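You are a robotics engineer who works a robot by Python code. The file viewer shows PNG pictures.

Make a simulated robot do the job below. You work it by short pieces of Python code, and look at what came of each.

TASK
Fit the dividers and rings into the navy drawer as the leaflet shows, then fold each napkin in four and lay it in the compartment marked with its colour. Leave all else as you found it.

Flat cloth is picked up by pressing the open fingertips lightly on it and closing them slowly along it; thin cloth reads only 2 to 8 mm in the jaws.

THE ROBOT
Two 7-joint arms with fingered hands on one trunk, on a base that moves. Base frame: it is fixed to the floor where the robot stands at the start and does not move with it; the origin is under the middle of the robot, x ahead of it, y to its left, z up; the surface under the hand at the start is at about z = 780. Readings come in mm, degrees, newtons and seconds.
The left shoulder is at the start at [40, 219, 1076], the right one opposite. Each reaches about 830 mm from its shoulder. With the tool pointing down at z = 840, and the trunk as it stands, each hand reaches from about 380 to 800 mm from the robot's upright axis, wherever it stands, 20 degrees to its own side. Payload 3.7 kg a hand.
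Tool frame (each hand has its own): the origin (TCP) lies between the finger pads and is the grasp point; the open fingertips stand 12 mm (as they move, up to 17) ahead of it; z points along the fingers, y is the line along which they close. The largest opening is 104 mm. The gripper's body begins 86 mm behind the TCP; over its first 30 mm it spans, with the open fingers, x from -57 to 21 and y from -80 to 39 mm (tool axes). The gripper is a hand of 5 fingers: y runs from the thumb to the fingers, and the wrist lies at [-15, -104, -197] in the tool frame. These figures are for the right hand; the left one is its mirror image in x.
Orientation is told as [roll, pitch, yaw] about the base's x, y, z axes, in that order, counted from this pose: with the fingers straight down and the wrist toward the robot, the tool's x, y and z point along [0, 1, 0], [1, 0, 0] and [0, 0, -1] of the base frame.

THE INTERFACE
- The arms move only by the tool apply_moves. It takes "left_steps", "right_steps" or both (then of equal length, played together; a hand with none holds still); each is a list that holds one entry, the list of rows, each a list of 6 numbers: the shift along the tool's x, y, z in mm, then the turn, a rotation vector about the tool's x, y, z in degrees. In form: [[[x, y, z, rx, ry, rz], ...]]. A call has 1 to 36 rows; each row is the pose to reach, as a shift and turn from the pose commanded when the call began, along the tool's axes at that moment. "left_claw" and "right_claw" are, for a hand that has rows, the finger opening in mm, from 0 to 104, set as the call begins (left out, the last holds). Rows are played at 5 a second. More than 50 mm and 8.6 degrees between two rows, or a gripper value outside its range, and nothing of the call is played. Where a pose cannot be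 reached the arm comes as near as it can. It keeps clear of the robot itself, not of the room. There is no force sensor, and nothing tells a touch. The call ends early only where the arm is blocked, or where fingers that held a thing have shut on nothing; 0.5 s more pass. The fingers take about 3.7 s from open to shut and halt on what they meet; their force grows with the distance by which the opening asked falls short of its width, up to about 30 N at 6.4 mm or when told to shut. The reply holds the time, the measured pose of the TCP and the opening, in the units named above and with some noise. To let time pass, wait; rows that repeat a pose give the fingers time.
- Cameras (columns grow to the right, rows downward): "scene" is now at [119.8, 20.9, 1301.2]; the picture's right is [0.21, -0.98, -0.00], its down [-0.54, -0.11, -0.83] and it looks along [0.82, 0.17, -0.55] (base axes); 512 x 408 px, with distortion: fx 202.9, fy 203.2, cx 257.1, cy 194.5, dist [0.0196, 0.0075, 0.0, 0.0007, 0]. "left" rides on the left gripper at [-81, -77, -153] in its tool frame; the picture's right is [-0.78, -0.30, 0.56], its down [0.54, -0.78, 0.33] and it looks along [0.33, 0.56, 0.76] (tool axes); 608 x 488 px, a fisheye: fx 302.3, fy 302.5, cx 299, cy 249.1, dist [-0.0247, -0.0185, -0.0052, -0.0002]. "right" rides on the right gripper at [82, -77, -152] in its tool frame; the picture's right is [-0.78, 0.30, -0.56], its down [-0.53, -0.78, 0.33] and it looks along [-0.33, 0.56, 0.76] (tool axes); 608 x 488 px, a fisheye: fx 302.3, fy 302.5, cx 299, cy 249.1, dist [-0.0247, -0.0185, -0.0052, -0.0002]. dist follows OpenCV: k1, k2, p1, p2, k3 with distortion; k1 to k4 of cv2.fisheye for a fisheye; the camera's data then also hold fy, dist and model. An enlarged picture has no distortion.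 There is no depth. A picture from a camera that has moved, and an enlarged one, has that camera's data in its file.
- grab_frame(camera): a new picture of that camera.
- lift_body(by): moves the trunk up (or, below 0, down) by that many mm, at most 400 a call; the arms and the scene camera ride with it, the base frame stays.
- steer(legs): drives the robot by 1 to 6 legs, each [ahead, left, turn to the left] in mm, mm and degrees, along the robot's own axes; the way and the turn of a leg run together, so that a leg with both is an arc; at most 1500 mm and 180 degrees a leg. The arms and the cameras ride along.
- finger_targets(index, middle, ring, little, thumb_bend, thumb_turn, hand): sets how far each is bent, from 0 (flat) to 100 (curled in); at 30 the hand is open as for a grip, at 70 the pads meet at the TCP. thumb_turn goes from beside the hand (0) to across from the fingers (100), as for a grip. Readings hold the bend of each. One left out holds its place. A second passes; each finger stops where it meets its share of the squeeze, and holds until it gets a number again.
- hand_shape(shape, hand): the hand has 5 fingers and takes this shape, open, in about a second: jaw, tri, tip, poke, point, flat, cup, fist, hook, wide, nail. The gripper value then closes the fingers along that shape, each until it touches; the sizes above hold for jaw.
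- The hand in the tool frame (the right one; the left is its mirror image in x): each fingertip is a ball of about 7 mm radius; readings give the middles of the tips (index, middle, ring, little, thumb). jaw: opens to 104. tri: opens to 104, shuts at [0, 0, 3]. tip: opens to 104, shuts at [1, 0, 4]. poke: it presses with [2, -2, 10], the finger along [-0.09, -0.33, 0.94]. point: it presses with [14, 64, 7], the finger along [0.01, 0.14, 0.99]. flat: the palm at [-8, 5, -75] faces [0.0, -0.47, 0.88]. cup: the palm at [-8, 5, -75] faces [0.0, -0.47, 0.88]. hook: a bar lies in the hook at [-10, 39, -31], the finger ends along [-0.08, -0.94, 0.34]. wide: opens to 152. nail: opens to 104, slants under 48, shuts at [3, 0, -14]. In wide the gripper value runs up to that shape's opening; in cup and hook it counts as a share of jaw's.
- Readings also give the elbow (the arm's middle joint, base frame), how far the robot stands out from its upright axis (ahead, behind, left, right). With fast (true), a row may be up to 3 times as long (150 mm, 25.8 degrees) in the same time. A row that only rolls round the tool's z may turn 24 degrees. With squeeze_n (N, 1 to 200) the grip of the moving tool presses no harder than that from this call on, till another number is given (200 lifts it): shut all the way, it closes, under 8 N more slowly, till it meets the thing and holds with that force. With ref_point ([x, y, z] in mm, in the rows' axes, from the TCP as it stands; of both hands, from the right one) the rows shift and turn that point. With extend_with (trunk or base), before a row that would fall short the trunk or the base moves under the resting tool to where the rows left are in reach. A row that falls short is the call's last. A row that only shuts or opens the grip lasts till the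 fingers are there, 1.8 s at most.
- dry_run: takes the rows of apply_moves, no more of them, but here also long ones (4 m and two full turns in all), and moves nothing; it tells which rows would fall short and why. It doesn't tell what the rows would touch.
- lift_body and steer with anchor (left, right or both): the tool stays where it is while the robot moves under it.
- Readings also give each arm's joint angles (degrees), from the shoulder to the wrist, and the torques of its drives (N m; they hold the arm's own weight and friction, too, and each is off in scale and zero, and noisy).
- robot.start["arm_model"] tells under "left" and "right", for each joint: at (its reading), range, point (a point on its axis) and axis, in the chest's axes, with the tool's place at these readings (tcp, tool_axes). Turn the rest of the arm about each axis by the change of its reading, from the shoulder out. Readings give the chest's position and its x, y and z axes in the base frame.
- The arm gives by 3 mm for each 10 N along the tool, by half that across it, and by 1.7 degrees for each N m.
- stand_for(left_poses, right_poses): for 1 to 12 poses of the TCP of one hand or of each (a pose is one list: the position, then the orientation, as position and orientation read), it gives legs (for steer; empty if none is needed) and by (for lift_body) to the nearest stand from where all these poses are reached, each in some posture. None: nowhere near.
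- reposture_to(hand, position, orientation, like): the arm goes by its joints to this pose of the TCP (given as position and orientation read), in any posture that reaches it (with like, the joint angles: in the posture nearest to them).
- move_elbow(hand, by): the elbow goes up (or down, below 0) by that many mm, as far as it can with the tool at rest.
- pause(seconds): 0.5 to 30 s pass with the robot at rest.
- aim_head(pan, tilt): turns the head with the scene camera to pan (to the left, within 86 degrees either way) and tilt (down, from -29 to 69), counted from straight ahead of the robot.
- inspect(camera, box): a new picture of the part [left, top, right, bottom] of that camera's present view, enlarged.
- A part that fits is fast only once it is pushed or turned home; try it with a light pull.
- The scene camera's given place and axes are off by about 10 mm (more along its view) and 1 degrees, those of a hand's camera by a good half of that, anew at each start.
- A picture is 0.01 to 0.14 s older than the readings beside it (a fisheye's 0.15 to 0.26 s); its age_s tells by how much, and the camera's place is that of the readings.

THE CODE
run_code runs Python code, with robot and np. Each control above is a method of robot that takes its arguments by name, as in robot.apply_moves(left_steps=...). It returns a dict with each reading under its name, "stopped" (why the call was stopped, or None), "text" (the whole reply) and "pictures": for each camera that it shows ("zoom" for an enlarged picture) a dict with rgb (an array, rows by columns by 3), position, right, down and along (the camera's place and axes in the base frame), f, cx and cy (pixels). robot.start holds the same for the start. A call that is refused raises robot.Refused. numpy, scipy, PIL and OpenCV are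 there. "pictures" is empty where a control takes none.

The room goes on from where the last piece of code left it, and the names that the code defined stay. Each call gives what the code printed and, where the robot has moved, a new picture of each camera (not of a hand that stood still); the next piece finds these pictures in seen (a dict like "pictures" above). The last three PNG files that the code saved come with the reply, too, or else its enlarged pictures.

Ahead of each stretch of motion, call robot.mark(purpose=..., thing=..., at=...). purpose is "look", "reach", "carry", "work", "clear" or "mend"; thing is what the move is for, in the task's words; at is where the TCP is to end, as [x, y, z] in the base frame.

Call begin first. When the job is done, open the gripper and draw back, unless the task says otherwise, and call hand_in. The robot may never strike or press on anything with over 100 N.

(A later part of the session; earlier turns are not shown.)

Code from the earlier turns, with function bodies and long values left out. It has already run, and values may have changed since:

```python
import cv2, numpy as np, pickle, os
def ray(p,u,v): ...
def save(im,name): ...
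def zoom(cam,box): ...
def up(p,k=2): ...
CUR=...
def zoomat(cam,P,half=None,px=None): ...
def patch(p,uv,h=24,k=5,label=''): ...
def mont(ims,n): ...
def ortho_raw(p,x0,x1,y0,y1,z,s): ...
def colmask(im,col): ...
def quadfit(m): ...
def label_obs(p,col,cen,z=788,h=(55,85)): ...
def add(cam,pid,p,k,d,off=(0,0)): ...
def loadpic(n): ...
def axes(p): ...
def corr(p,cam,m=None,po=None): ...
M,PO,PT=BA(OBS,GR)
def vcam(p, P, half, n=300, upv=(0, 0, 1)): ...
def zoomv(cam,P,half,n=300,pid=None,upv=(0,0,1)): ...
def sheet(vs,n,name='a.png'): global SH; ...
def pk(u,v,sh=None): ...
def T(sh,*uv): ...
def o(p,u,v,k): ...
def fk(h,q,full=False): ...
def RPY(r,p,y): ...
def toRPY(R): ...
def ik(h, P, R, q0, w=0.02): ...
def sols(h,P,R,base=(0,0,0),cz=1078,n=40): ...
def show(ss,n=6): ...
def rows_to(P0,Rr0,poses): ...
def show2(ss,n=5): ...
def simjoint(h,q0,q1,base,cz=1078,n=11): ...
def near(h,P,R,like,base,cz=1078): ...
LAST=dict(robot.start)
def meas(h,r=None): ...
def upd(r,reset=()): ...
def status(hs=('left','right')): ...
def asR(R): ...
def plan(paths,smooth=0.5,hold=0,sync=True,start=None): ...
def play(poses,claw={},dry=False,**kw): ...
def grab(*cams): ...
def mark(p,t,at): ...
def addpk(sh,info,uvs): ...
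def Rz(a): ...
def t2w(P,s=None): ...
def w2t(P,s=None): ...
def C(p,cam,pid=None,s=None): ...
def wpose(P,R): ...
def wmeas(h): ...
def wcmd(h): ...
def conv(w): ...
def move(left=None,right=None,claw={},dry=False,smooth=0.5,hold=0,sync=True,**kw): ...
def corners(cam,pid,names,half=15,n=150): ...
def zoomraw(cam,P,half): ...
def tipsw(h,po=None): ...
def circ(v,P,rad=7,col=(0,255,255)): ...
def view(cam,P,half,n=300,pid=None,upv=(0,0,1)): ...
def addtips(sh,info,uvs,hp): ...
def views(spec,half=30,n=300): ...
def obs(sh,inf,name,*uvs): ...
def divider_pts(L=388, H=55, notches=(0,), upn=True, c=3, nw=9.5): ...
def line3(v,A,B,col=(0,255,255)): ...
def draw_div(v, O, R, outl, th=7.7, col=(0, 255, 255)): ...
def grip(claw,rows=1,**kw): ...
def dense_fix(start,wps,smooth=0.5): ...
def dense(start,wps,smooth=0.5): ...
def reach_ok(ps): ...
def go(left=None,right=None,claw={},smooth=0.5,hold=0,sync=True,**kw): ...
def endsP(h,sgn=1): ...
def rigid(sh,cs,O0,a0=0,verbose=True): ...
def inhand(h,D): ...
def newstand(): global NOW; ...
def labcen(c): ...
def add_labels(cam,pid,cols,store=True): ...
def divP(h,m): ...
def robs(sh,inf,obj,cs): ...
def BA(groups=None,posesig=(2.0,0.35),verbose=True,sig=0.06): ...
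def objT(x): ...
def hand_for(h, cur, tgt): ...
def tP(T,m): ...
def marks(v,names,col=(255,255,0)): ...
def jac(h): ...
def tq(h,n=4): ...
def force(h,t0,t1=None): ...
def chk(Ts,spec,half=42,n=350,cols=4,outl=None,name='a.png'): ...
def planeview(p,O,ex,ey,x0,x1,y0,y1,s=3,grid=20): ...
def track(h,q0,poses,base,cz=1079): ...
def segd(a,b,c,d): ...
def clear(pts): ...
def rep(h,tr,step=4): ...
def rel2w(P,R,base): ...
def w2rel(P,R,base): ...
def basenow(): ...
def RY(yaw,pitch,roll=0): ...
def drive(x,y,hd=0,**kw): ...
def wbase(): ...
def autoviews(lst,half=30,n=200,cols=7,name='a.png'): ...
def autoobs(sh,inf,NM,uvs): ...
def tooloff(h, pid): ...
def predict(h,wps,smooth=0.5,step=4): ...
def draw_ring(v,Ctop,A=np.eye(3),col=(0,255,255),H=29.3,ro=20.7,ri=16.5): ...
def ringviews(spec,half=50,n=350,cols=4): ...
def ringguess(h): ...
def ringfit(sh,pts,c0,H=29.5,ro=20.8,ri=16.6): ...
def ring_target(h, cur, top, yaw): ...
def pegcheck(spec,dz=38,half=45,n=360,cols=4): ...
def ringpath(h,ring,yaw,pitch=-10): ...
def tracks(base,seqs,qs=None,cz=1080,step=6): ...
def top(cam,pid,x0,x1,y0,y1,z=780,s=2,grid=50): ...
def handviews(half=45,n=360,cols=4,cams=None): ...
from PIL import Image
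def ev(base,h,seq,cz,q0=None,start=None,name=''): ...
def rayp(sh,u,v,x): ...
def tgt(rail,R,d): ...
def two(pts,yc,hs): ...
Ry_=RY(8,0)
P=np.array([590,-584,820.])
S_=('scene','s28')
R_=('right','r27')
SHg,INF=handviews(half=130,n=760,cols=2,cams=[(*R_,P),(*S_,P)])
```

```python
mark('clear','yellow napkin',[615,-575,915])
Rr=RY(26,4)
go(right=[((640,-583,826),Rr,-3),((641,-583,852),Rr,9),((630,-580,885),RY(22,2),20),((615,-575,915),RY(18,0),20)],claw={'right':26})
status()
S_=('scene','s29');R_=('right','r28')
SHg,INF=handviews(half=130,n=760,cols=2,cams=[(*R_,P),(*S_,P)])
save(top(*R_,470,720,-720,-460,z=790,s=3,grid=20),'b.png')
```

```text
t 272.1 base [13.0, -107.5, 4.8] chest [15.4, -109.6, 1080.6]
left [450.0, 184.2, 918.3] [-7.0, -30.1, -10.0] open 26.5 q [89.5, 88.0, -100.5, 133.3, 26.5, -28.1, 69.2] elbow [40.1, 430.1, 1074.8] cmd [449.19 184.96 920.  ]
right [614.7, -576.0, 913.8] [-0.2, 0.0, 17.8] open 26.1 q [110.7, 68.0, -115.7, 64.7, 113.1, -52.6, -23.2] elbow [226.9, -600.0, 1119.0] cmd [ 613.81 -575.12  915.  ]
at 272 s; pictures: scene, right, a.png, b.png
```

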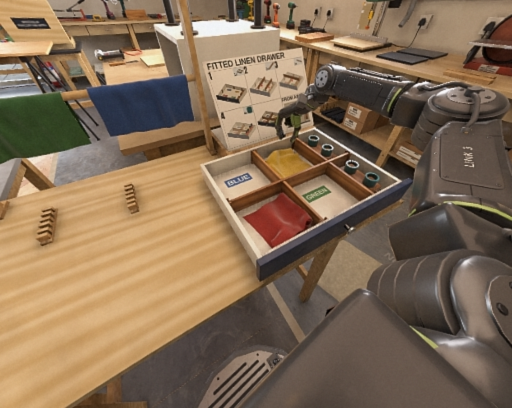

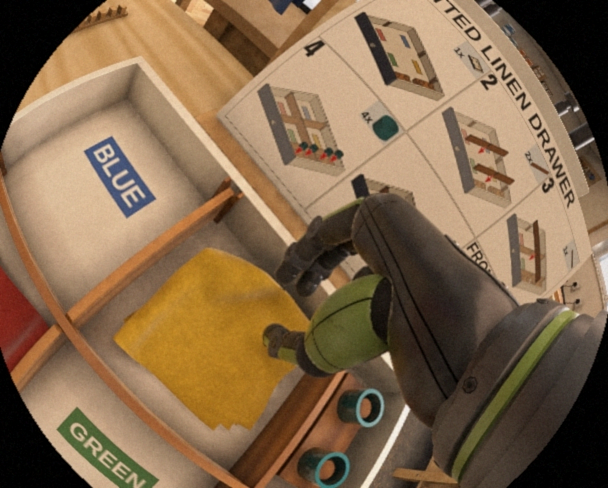

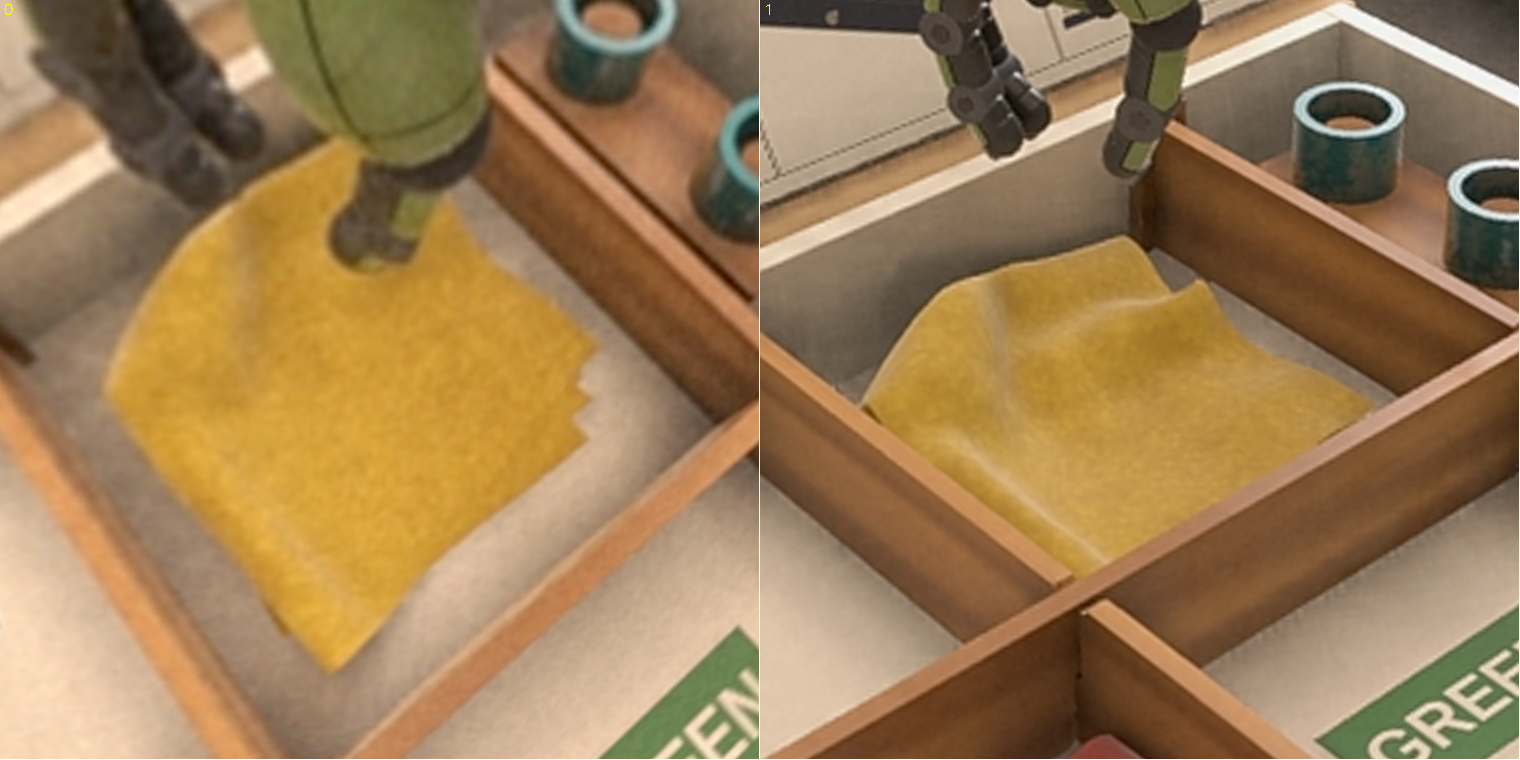

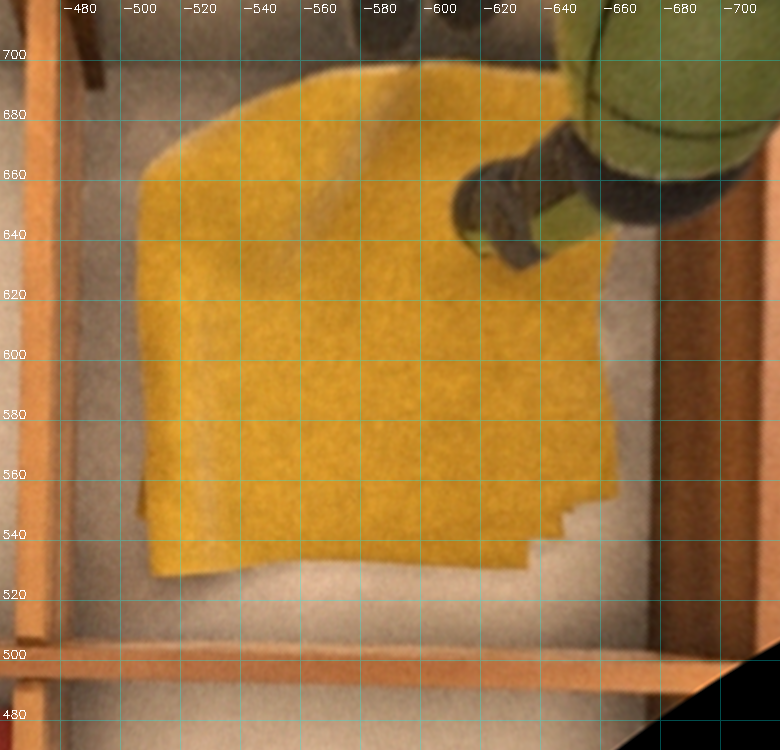

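```python
grab('scene','right')
for cam,pid in (S_,R_):
    try: ims=add_labels(cam,pid,['blue','green'],store=False)
    except Exception as e: print(e)
a=top(*S_,240,760,-830,-240,z=849,s=2,grid=50)
save(a,'b.png')
vs,inf=views([(*R_,(550,-645,792)),(*S_,(560,-645,795)),(*R_,(620,-650,800)),(*S_,(620,-650,800)),(*R_,(540,-515,795)),(*S_,(660,-520,800))],half=50,n=560)
SHg=sheet(vs,3)
```

```text
s29 blue [8.71 1.74 0.  ] [40.25 99.14] True
s29 green [9.09 1.46 0.  ] [40.63 99.33] True
r28 blue [12.05  1.91  0.  ] [ 41.23 100.1 ] True
r28 green [9.56 1.97 0.  ] [41.31 99.79] True
at 272 s; pictures: b.png, a.png
```

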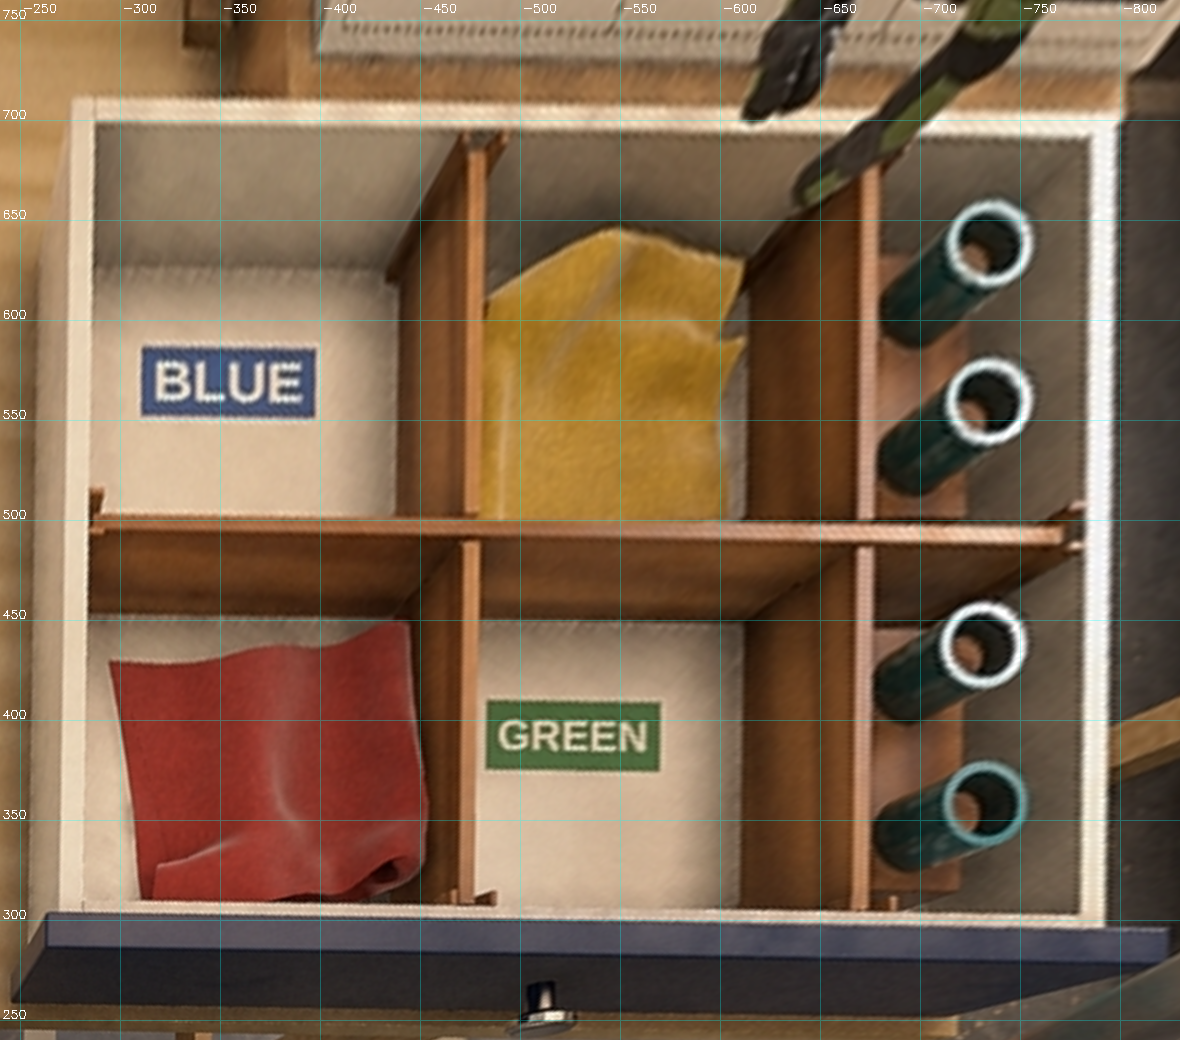

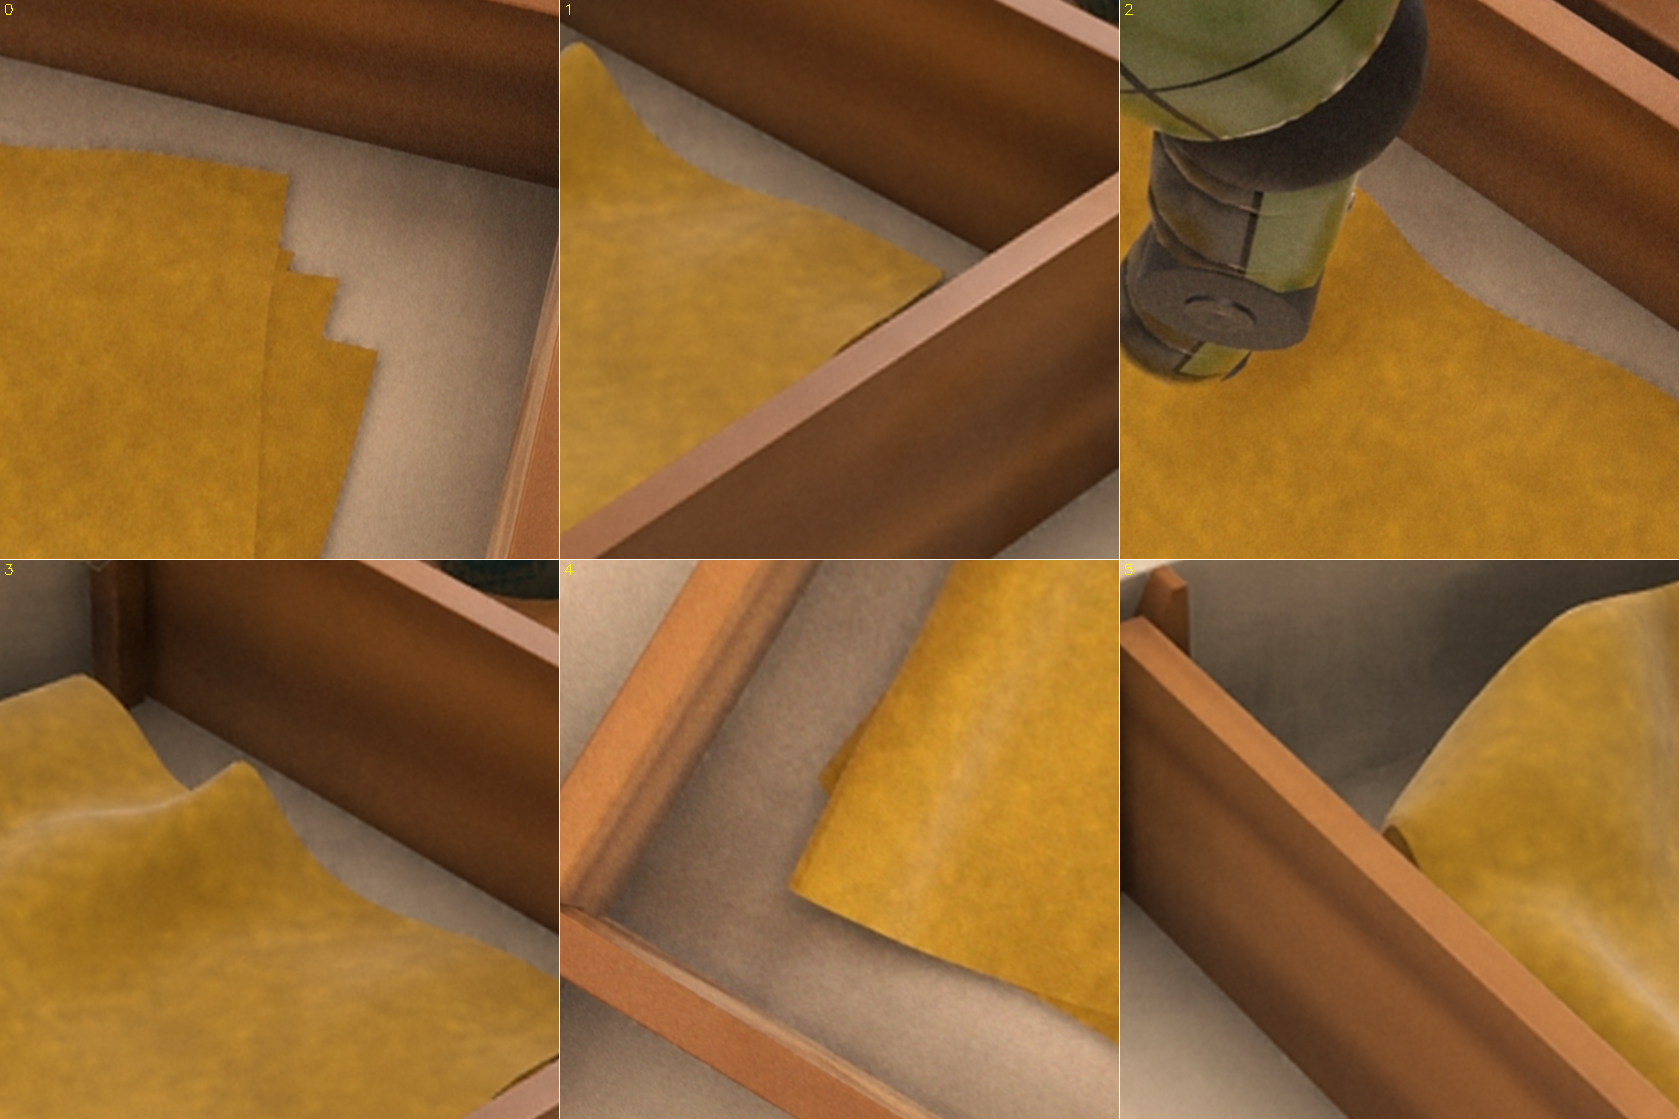

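```python
DSH=np.array([9,1.6,0])
for k in list(PT):
    if k.split('_')[0] in('red','green','blue','yellow') and k.split('_')[-1] in('fl','fr','nl','nr'): pass
mark('look','blue napkin',wmeas('right')[0])
upd(robot.aim_head(pan=-8,tilt=30))
S_=('scene','s30');L_=('left','l23');R_=('right','r28')
grab('scene','left','right')
pts=[(880,-60,1066),(878,-340,1066),(873,-58,942),(866,-329,931)]
vs,inf=views([(*S_,p) for p in pts]+[(*L_,p) for p in pts],half=50,n=400)
SHg=sheet(vs,4)
```

```text
at 273 s; pictures: scene, a.png
```

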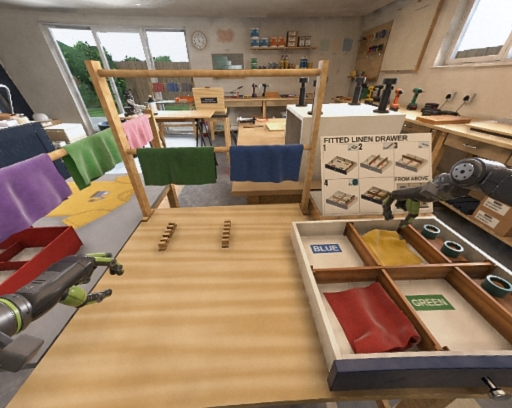

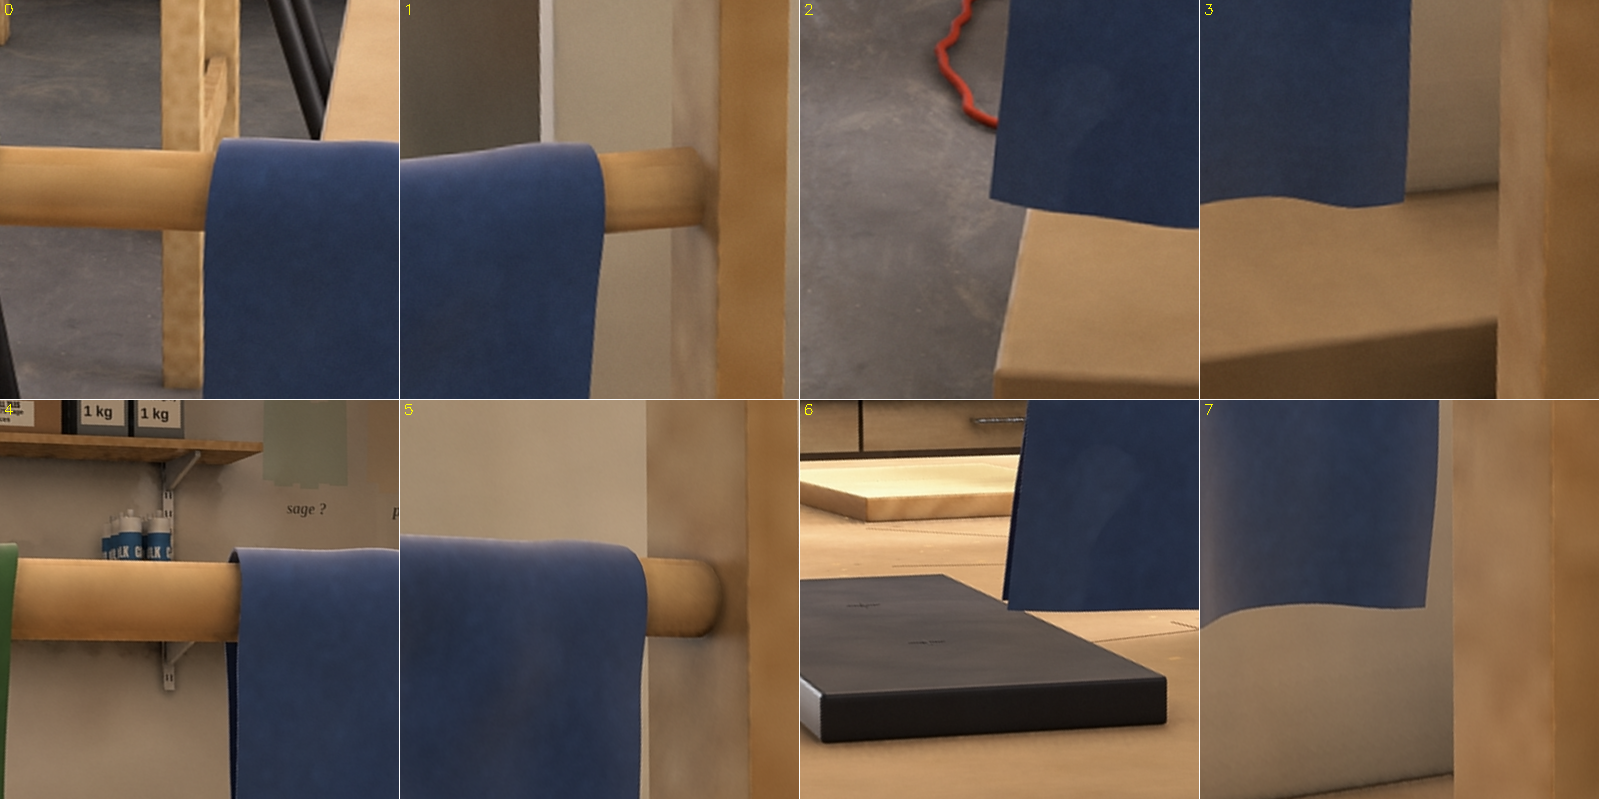

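```python
print('left edge',T(SHg,(208,190),(241,601)))
print('left top',T(SHg,(222,138),(236,548)))
print('right edge',T(SHg,(605,192),(647,597)))
print('rail end',T(SHg,(695,187),(700,598)))
print('post corner',T(SHg,(719,187),(750,598)))
print('hem L',T(SHg,(989,198),(1008,610)))
print('hem R',T(SHg,(1404,203),(1426,607)))
def onx(sh,u,v,x):
    o,d=ray(*pk(u,v,sh));return o+d*(x-o[0])/d[0]
print('back hem L',onx(SHg,1002,600,885),onx(SHg,1002,600,895))
print(C(CUR['left'],*L_)['position'])
```

```text
left edge (array([ 871.89,  -65.07, 1068.23]), [3.9, 3.9])
left top (array([ 878.3 ,  -67.19, 1080.93]), [2.5, 2.5])
right edge (array([ 863.74, -339.58, 1069.13]), [4.0, 4.0])
rail end (array([ 868.48, -363.19, 1068.46]), [2.1, 2.1])
post corner (array([ 856.16, -366.79, 1069.84]), [4.4, 4.4])
hem L (array([869.37, -56.99, 941.95]), [2.6, 2.6])
hem R (array([ 858.7 , -329.26,  931.6 ]), [2.3, 2.3])
back hem L [885.   -62.88 940.25] [895.   -66.51 938.81]
[ 299.69  149.32 1024.34]
at 273 s; pictures: none, as the robot has not moved
```

```python
RL=RY(-1,-15,-12);RR=RY(-1,-27,0)
railL=np.array([880,-96,1068.]);railR=np.array([875,-299,1068.])
A=(150,-115,-2);B=tuple(wbase())
pl=rel2w(*w2rel(tgt(railL,RL,62),RL,A),B);pr=rel2w(*w2rel(tgt(railR,RR,62),RR,A),B)
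print(pl[0],pr[0],B,basenow())
Lw=[((560,110,1040),RY(0,-22,-10),35),(pl[0],pl[1],35)]
Rw=[((570,-500,985),RY(12,-8),30),((610,-330,1090),RY(6,-22),35),(pr[0],pr[1],30)]
q={}
for h,w_ in(('left',Lw),('right',Rw)):
    q[h],st=ev(B,h,w_,1080,start=wcmd(h),name='pre')
ev(A,'left',[(tgt(railL,RL,3),RL,10)],1080,q['left'],(tgt(railL,RL,62),RL),'pinch')
ev(A,'right',[(tgt(railR,RR,3),RR,10)],1080,q['right'],(tgt(railR,RR,62),RR),'pinch')
ps=plan({'left':conv(Lw),'right':conv(Rw)});print(len(ps['left']),reach_ok(ps))
```

```text
[ 721.91    7.63 1126.58] [ 730.16 -208.61 1123.24] (np.float64(16.36032210930849), np.float64(-109.77467615117816), np.float64(4.870207690926201)) (15.4, -109.6, np.float64(4.841677949819301))
pre       l err   0.0 margin   11(j4) clear   72 q [110  12 -87  49  76 -61  45] el [ 326  186 1188]
pre       r err   0.0 margin   30(j3) clear  572 q [ 121   29 -110   73   67  -49   58] el [ 334 -439 1221]
pinch     l err   0.0 margin   34(j2) clear  181 q [105  11 -90  49  72 -56  48] el [ 502  135 1162]
pinch     r err   0.0 margin   35(j3) clear  577 q [ 115   27 -112   70   62  -44   61] el [ 445 -471 1195]
18 True
at 273 s; pictures: scene
```

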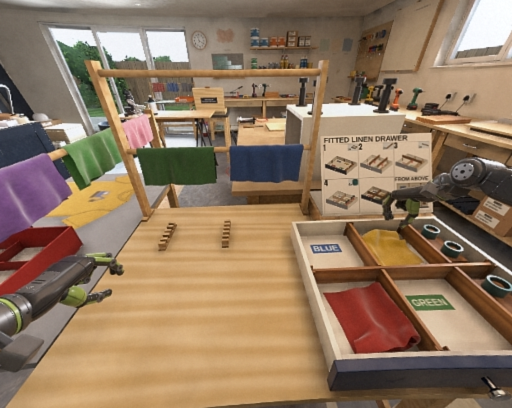

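```python
mark('reach','blue napkin',tgt(railR,RR,62))
go(left=Lw,right=Rw,claw={'left':56,'right':56})
drive(A[0]-1,A[1],A[2])
status()
S_=('scene','s31');L_=('left','l24');R_=('right','r29')
grab('scene','left','right')
pts=[(880,-66,1068),(875,-340,1068)]
vs,inf=views([(*L_,pts[0]),(*S_,pts[0]),(*R_,pts[0]),(*R_,pts[1]),(*S_,pts[1]),(*L_,pts[1])],half=50,n=480)
SHg=sheet(vs,3)
print([np.round(C(CUR[c],c,p)['position']) for c,p in (L_,S_,R_)])
```

```text
base [ 150.8 -115.2   -2. ]
t 279.8 base [150.8, -116.2, -2.0] chest [150.8, -115.2, 1080.6]
left [865.6, -82.7, 1125.1] [-12.0, -14.9, -1.2] open 55.4 q [111.2, 13.0, -90.0, 49.9, 77.6, -59.5, 45.6] elbow [491.0, 145.1, 1192.0] cmd [ 865.6  -82.7 1125.1]
right [848.5, -299.7, 1120.8] [0.1, -26.8, -1.2] open 55.1 q [120.0, 29.2, -108.4, 73.8, 65.8, -49.8, 58.0] elbow [427.2, -482.2, 1217.0] cmd [ 848.5 -299.7 1120.8]
[array([ 754., -126., 1269.]), array([ 275., -136., 1310.]), array([ 713., -220., 1227.])]
at 280 s; pictures: scene, right, left, a.png
```

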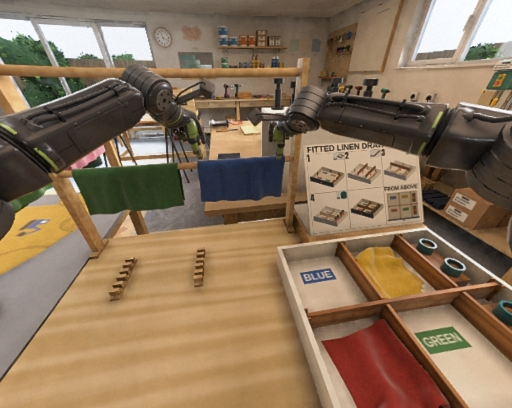

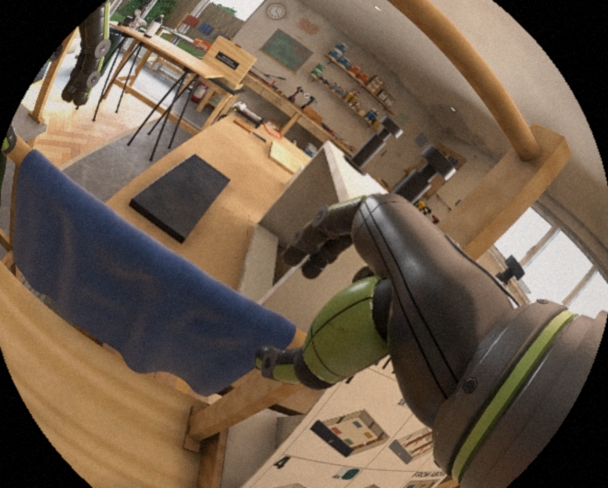

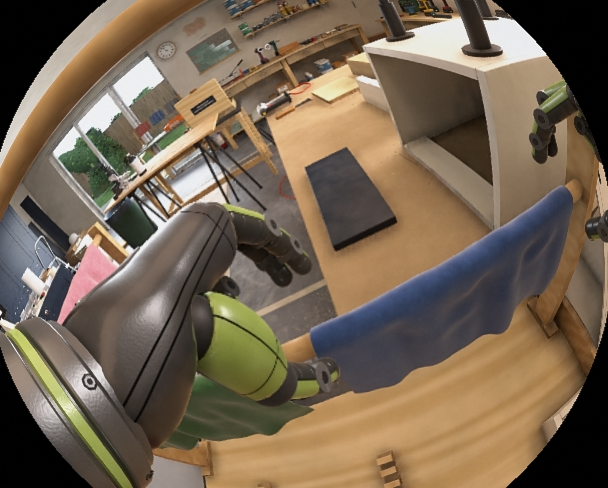

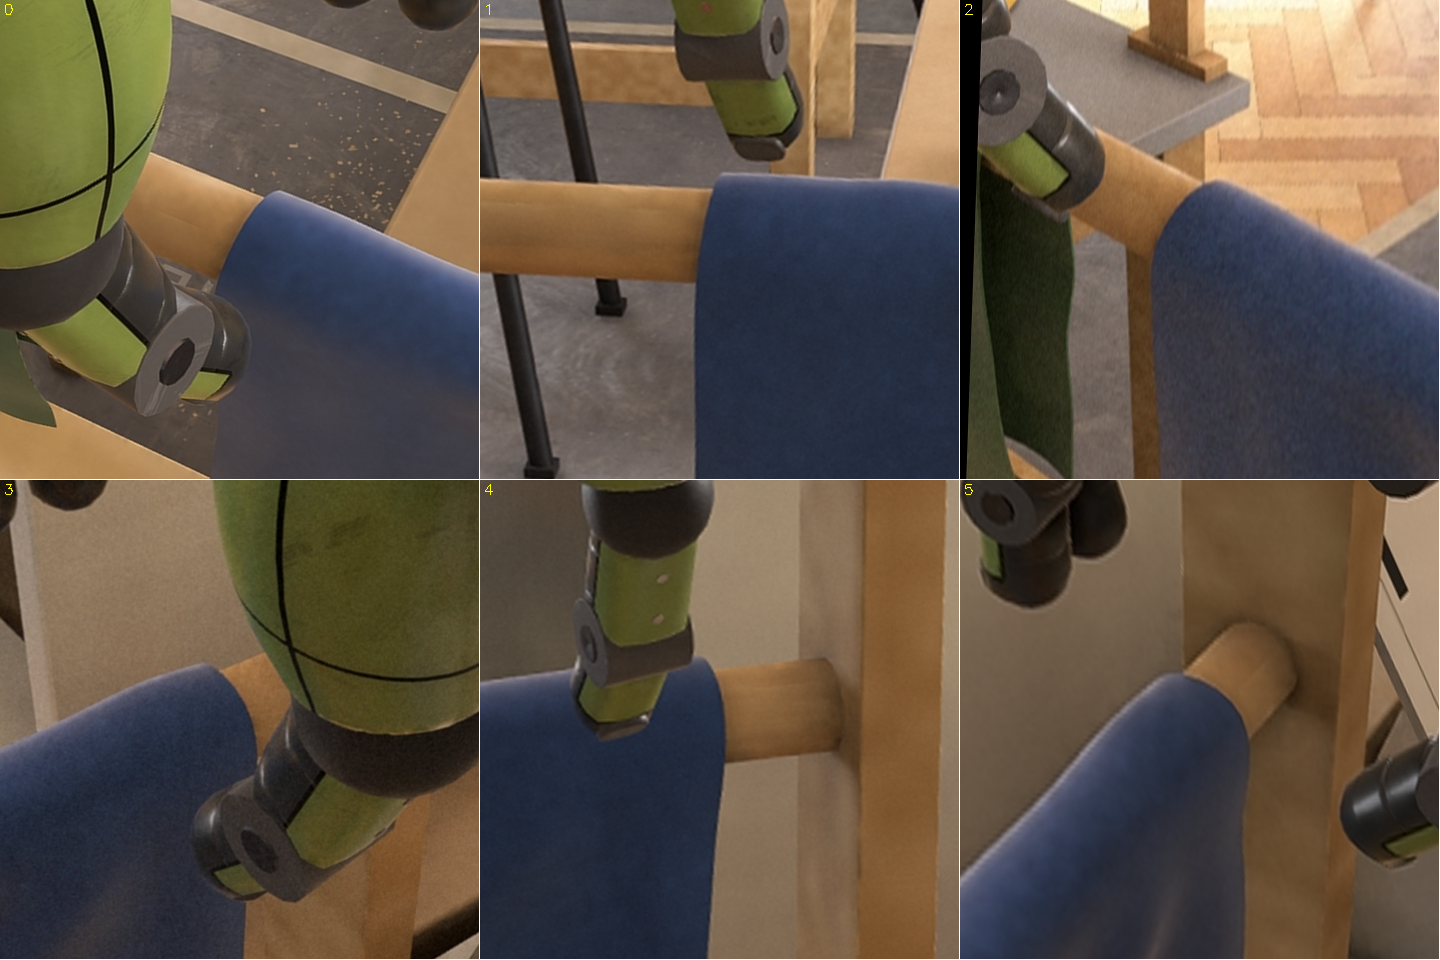

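```python
from scipy.optimize import least_squares
def railfit(sh,uv,P0,yaw=-1.2):
    a=np.array([-np.sin(np.radians(yaw)),np.cos(np.radians(yaw)),0]);rays=[ray(*pk(u,v,sh)) for u,v in uv]
    def f(p):
        P=np.array([p[0],P0[1],p[1]]);out=[]
        for o,d in rays:
            n=np.cross(d,a);n/=np.linalg.norm(n);out.append(abs(n@(P-o))-9.7)
        return out
    r=least_squares(f,[P0[0],P0[2]]);return np.round([r.x[0],P0[1],r.x[1]],1),np.round(r.fun,1)
print(railfit(SHg,[(200,173),(180,260),(600,184),(600,277),(1150,157),(1110,241)],(880,-60,1068)))
print(railfit(SHg,[(245,663),(770,662),(770,756),(1205,647),(1275,715)],(875,-350,1068)))
print('edges',T(SHg,(240,232),(702,232),(1172,215)),T(SHg,(247,705),(724,712),(1227,698)))
print('post near inner corner',T(SHg,(863,640),(1343,640))); print(onx(SHg,863,640,859),onx(SHg,1343,640,859),onx(SHg,799,600,891),onx(SHg,1184,600,891))
```

```text
(array([ 880.3,  -60. , 1068.6]), array([-0.3, -0.5,  0.1, -0. ,  0.2,  0.5]))
(array([ 873. , -350. , 1070.1]), array([ 0.5, -0.1,  0.2,  0.6,  0.8]))
edges (array([ 877.53,  -63.42, 1072.32]), [3.4, 1.8, 2.8]) (array([ 870.15, -339.84, 1073.83]), [1.6, 2.2, 2.1])
post near inner corner (array([ 852.3 , -360.74, 1087.83]), [3.5, 3.5])
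[ 859.   -365.39 1088.15] [ 859.   -375.04 1072.05] [ 891.   -363.2  1086.68] [ 891.   -361.21 1080.05]
at 280 s; pictures: none, as the robot has not moved
```

```python
RL=RY(-1.4,-15,-12);RR=RY(-1.4,-27,-3)
railL=np.array([879.4,-94,1068.8]);railR=np.array([874.3,-299,1069.8])
mark('reach','blue napkin',tgt(railR,RR,5))
go(left=[(tgt(railL,RL,32),RL,12),(tgt(railL,RL,5),RL,8)],right=[(tgt(railR,RR,32),RR,12),(tgt(railR,RR,5),RR,8)])
status()
TQ={h:np.array(LAST[h+'_joint torques']) for h in('left','right')}
ok=all(np.linalg.norm(wmeas(h)[0]-wcmd(h)[0])<3 for h in TQ)
if ok:
    grip({'left':0,'right':0},rows=2,squeeze_n=6)
    status();print([np.round(force(h,TQ[h]),1) for h in TQ])
    for h in TQ:
        t=tipsw(h);print(h,'gap',np.linalg.norm((t[0]+t[1])/2-t[4])-14)
S_=('scene','s32');L_=('left','l25');R_=('right','r30')
grab('scene','left','right')
vs,inf=views([(*L_,railL),(*S_,railL),(*R_,railL),(*R_,railR),(*S_,railR),(*L_,railR)],half=75,n=480)
SHg=sheet(vs,3)
```

```text
t 282.4 base [150.9, -116.2, -2.0] chest [150.5, -115.1, 1080.6]
left [877.2, -92.8, 1073.8] [-12.0, -15.0, -1.3] open 55.4 q [106.2, 12.5, -91.1, 51.2, 73.3, -55.3, 49.0] elbow [500.0, 142.0, 1165.9] cmd [ 877.21  -93.18 1073.52]
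right [869.9, -298.8, 1075.0] [-3.1, -27.1, -1.5] open 55.1 q [114.9, 26.2, -110.0, 71.1, 58.6, -48.7, 62.5] elbow [445.1, -467.9, 1196.0] cmd [ 870.99 -298.93 1074.25]
t 285.3 base [150.9, -116.2, -2.0] chest [150.6, -115.0, 1080.6]
left [877.9, -92.0, 1075.3] [-12.1, -15.2, -1.1] open 13.0 q [106.2, 12.5, -91.0, 51.0, 73.3, -55.3, 49.0] elbow [500.0, 142.0, 1165.9] cmd [ 877.21  -93.18 1073.52]
right [870.1, -298.8, 1077.8] [-3.0, -27.4, -1.6] open 12.8 q [115.1, 26.2, -109.9, 71.1, 58.4, -48.8, 62.6] elbow [445.1, -468.0, 1197.0] cmd [ 870.99 -298.93 1074.25]
[array([5.1, 0.3, 2.5]), array([-0.4, -2.2,  5.3])]
left gap 18.224873933034857
right gap 19.383042102241042
at 286 s; pictures: scene, right, left, a.png
```

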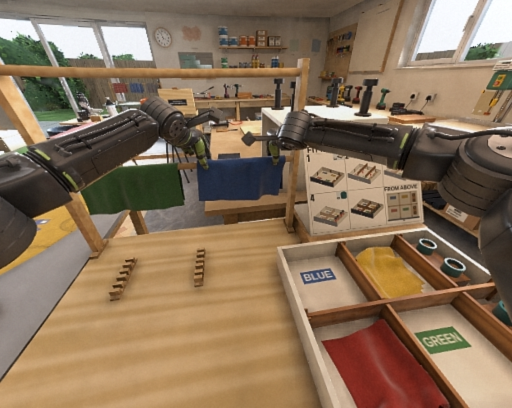

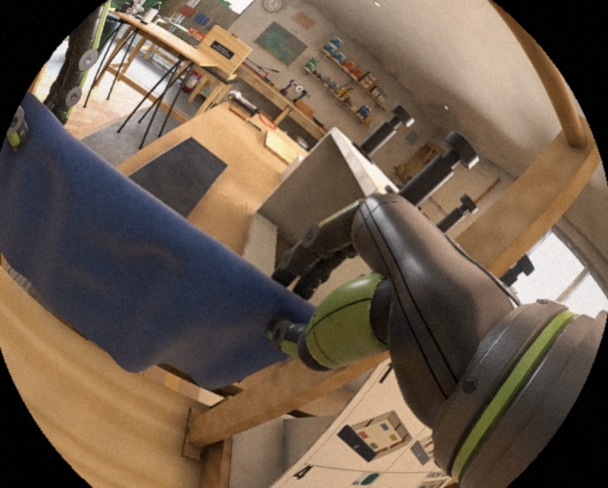

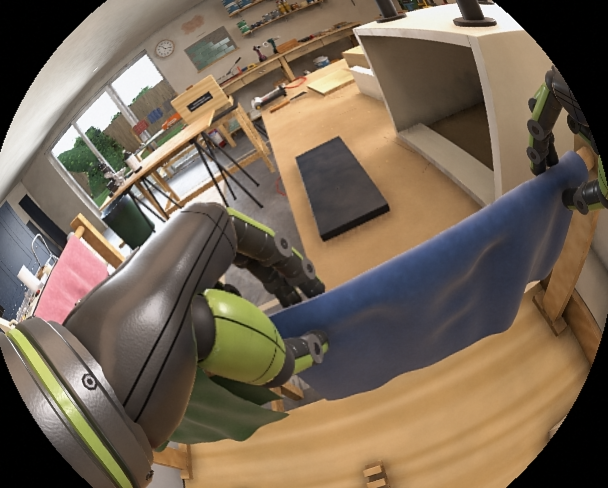

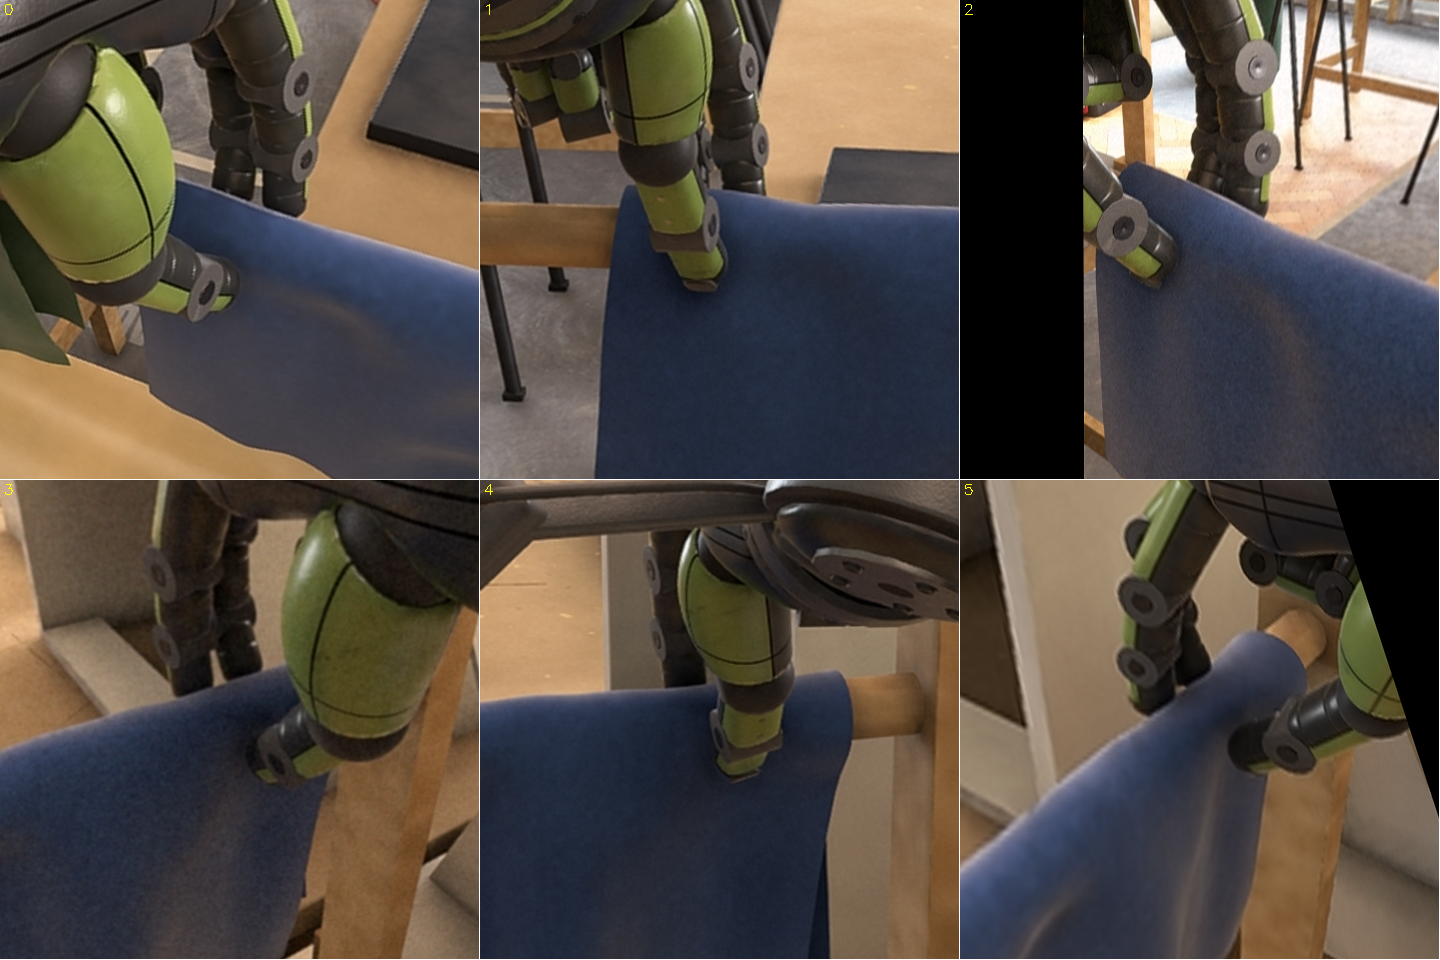

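```python
mark('work','blue napkin',tgt(railR,RR,34))
r=go(left=[(tgt(railL,RL,21),RL,1.5),(tgt(railL,RL,34),RL,4)],right=[(tgt(railR,RR,21),RR,1.5),(tgt(railR,RR,34),RR,4)],claw={'left':0,'right':0},squeeze_n=8)
status()
S_=('scene','s33');L_=('left','l26');R_=('right','r31')
grab('scene','left','right')
pl,pr=wmeas('left')[0],wmeas('right')[0]
vs,inf=views([(*L_,pl),(*S_,pl),(*R_,pl),(*R_,pr),(*S_,pr),(*L_,pr)],half=60,n=480)
SHg=sheet(vs,3)
```

```text
t 289.9 base [150.9, -116.2, -2.0] chest [150.6, -115.0, 1080.1]
left [869.8, -86.9, 1101.3] [-12.1, -15.0, -1.2] open 5.8 q [108.5, 13.1, -89.4, 51.2, 74.6, -58.2, 47.4] elbow [494.9, 144.9, 1178.0] cmd [ 870.02  -86.97 1100.92]
right [856.5, -296.4, 1100.6] [-3.1, -27.1, -1.5] open 2.5 q [118.5, 26.8, -110.1, 73.1, 61.5, -50.8, 61.3] elbow [435.9, -470.0, 1211.0] cmd [ 857.88 -297.09 1100.05]
at 290 s; pictures: scene, right, left, a.png
```

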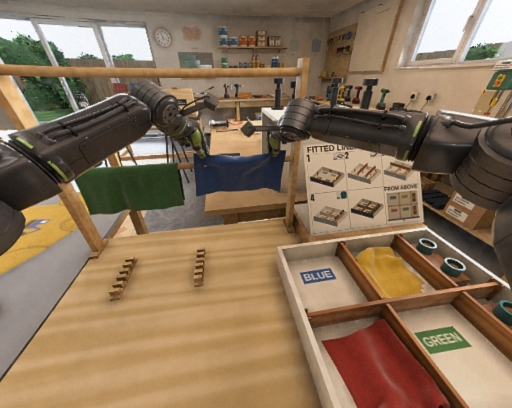

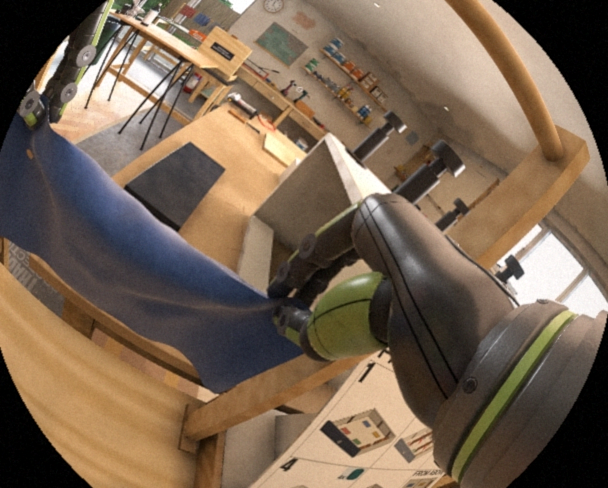

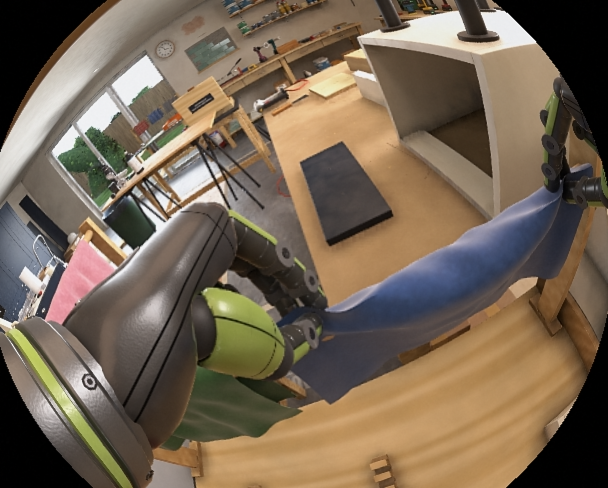

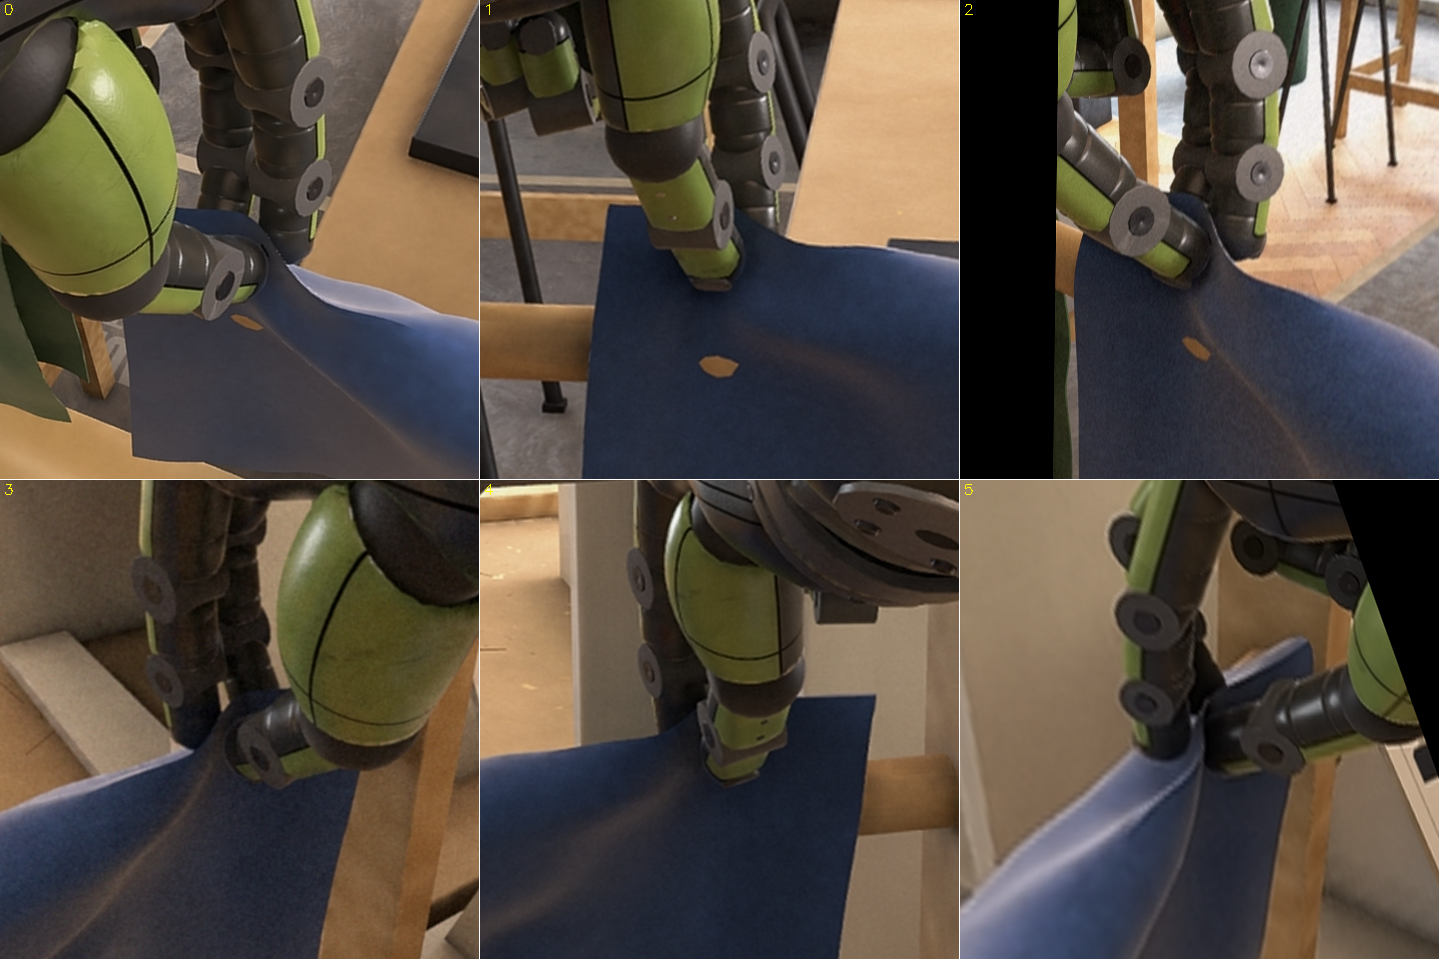

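```python
mark('carry','blue napkin',[650,0,945])
Lw=[((848,-85,1135),RY(-1.4,-18,-11),12),((805,-80,1178),RY(-1.4,-24,-9),17),((760,-72,1185),RY(-2,-28,-8),18)]
Rw=[((838,-296,1135),RY(-1.4,-27,-1),12),((797,-292,1178),RY(-1.4,-28,3),17),((753,-285,1185),RY(-2,-28,6),18)]
predict('left',Lw,step=20)
go(left=Lw,right=Rw,claw={'left':0,'right':0},squeeze_n=11)
status()
grab('scene');z=zoomraw('scene',(760,-180,1120),(10,190,110));save(np.array(Image.fromarray(z['rgb']).resize((int(z['rgb'].shape[1]*2),int(z['rgb'].shape[0]*2)))),'z1.png')
```

```text
left min clear 110 max err 0.0
   q [109.  13. -89.  51.  75. -58.  47.] elbow [ 496.  145. 1179.] clear 178
   q [121.  28. -91.  90.  62. -68.  70.] elbow [ 448.  228. 1228.] clear 110
t 293.0 base [150.9, -116.2, -2.0] chest [150.0, -114.9, 1080.8]
left [758.5, -72.0, 1184.8] [-8.0, -27.9, -2.0] open 3.8 q [121.8, 28.7, -91.8, 90.1, 62.3, -67.3, 70.5] elbow [446.0, 229.1, 1229.9] cmd [ 759.06  -72.2  1185.  ]
right [750.9, -284.7, 1185.7] [5.7, -27.9, -1.9] open 0.0 q [130.1, 39.1, -103.2, 93.6, 69.0, -59.6, 64.6] elbow [375.0, -526.9, 1242.0] cmd [ 751.95 -285.19 1185.  ]
at 294 s; pictures: scene, right, left, z1.png
```

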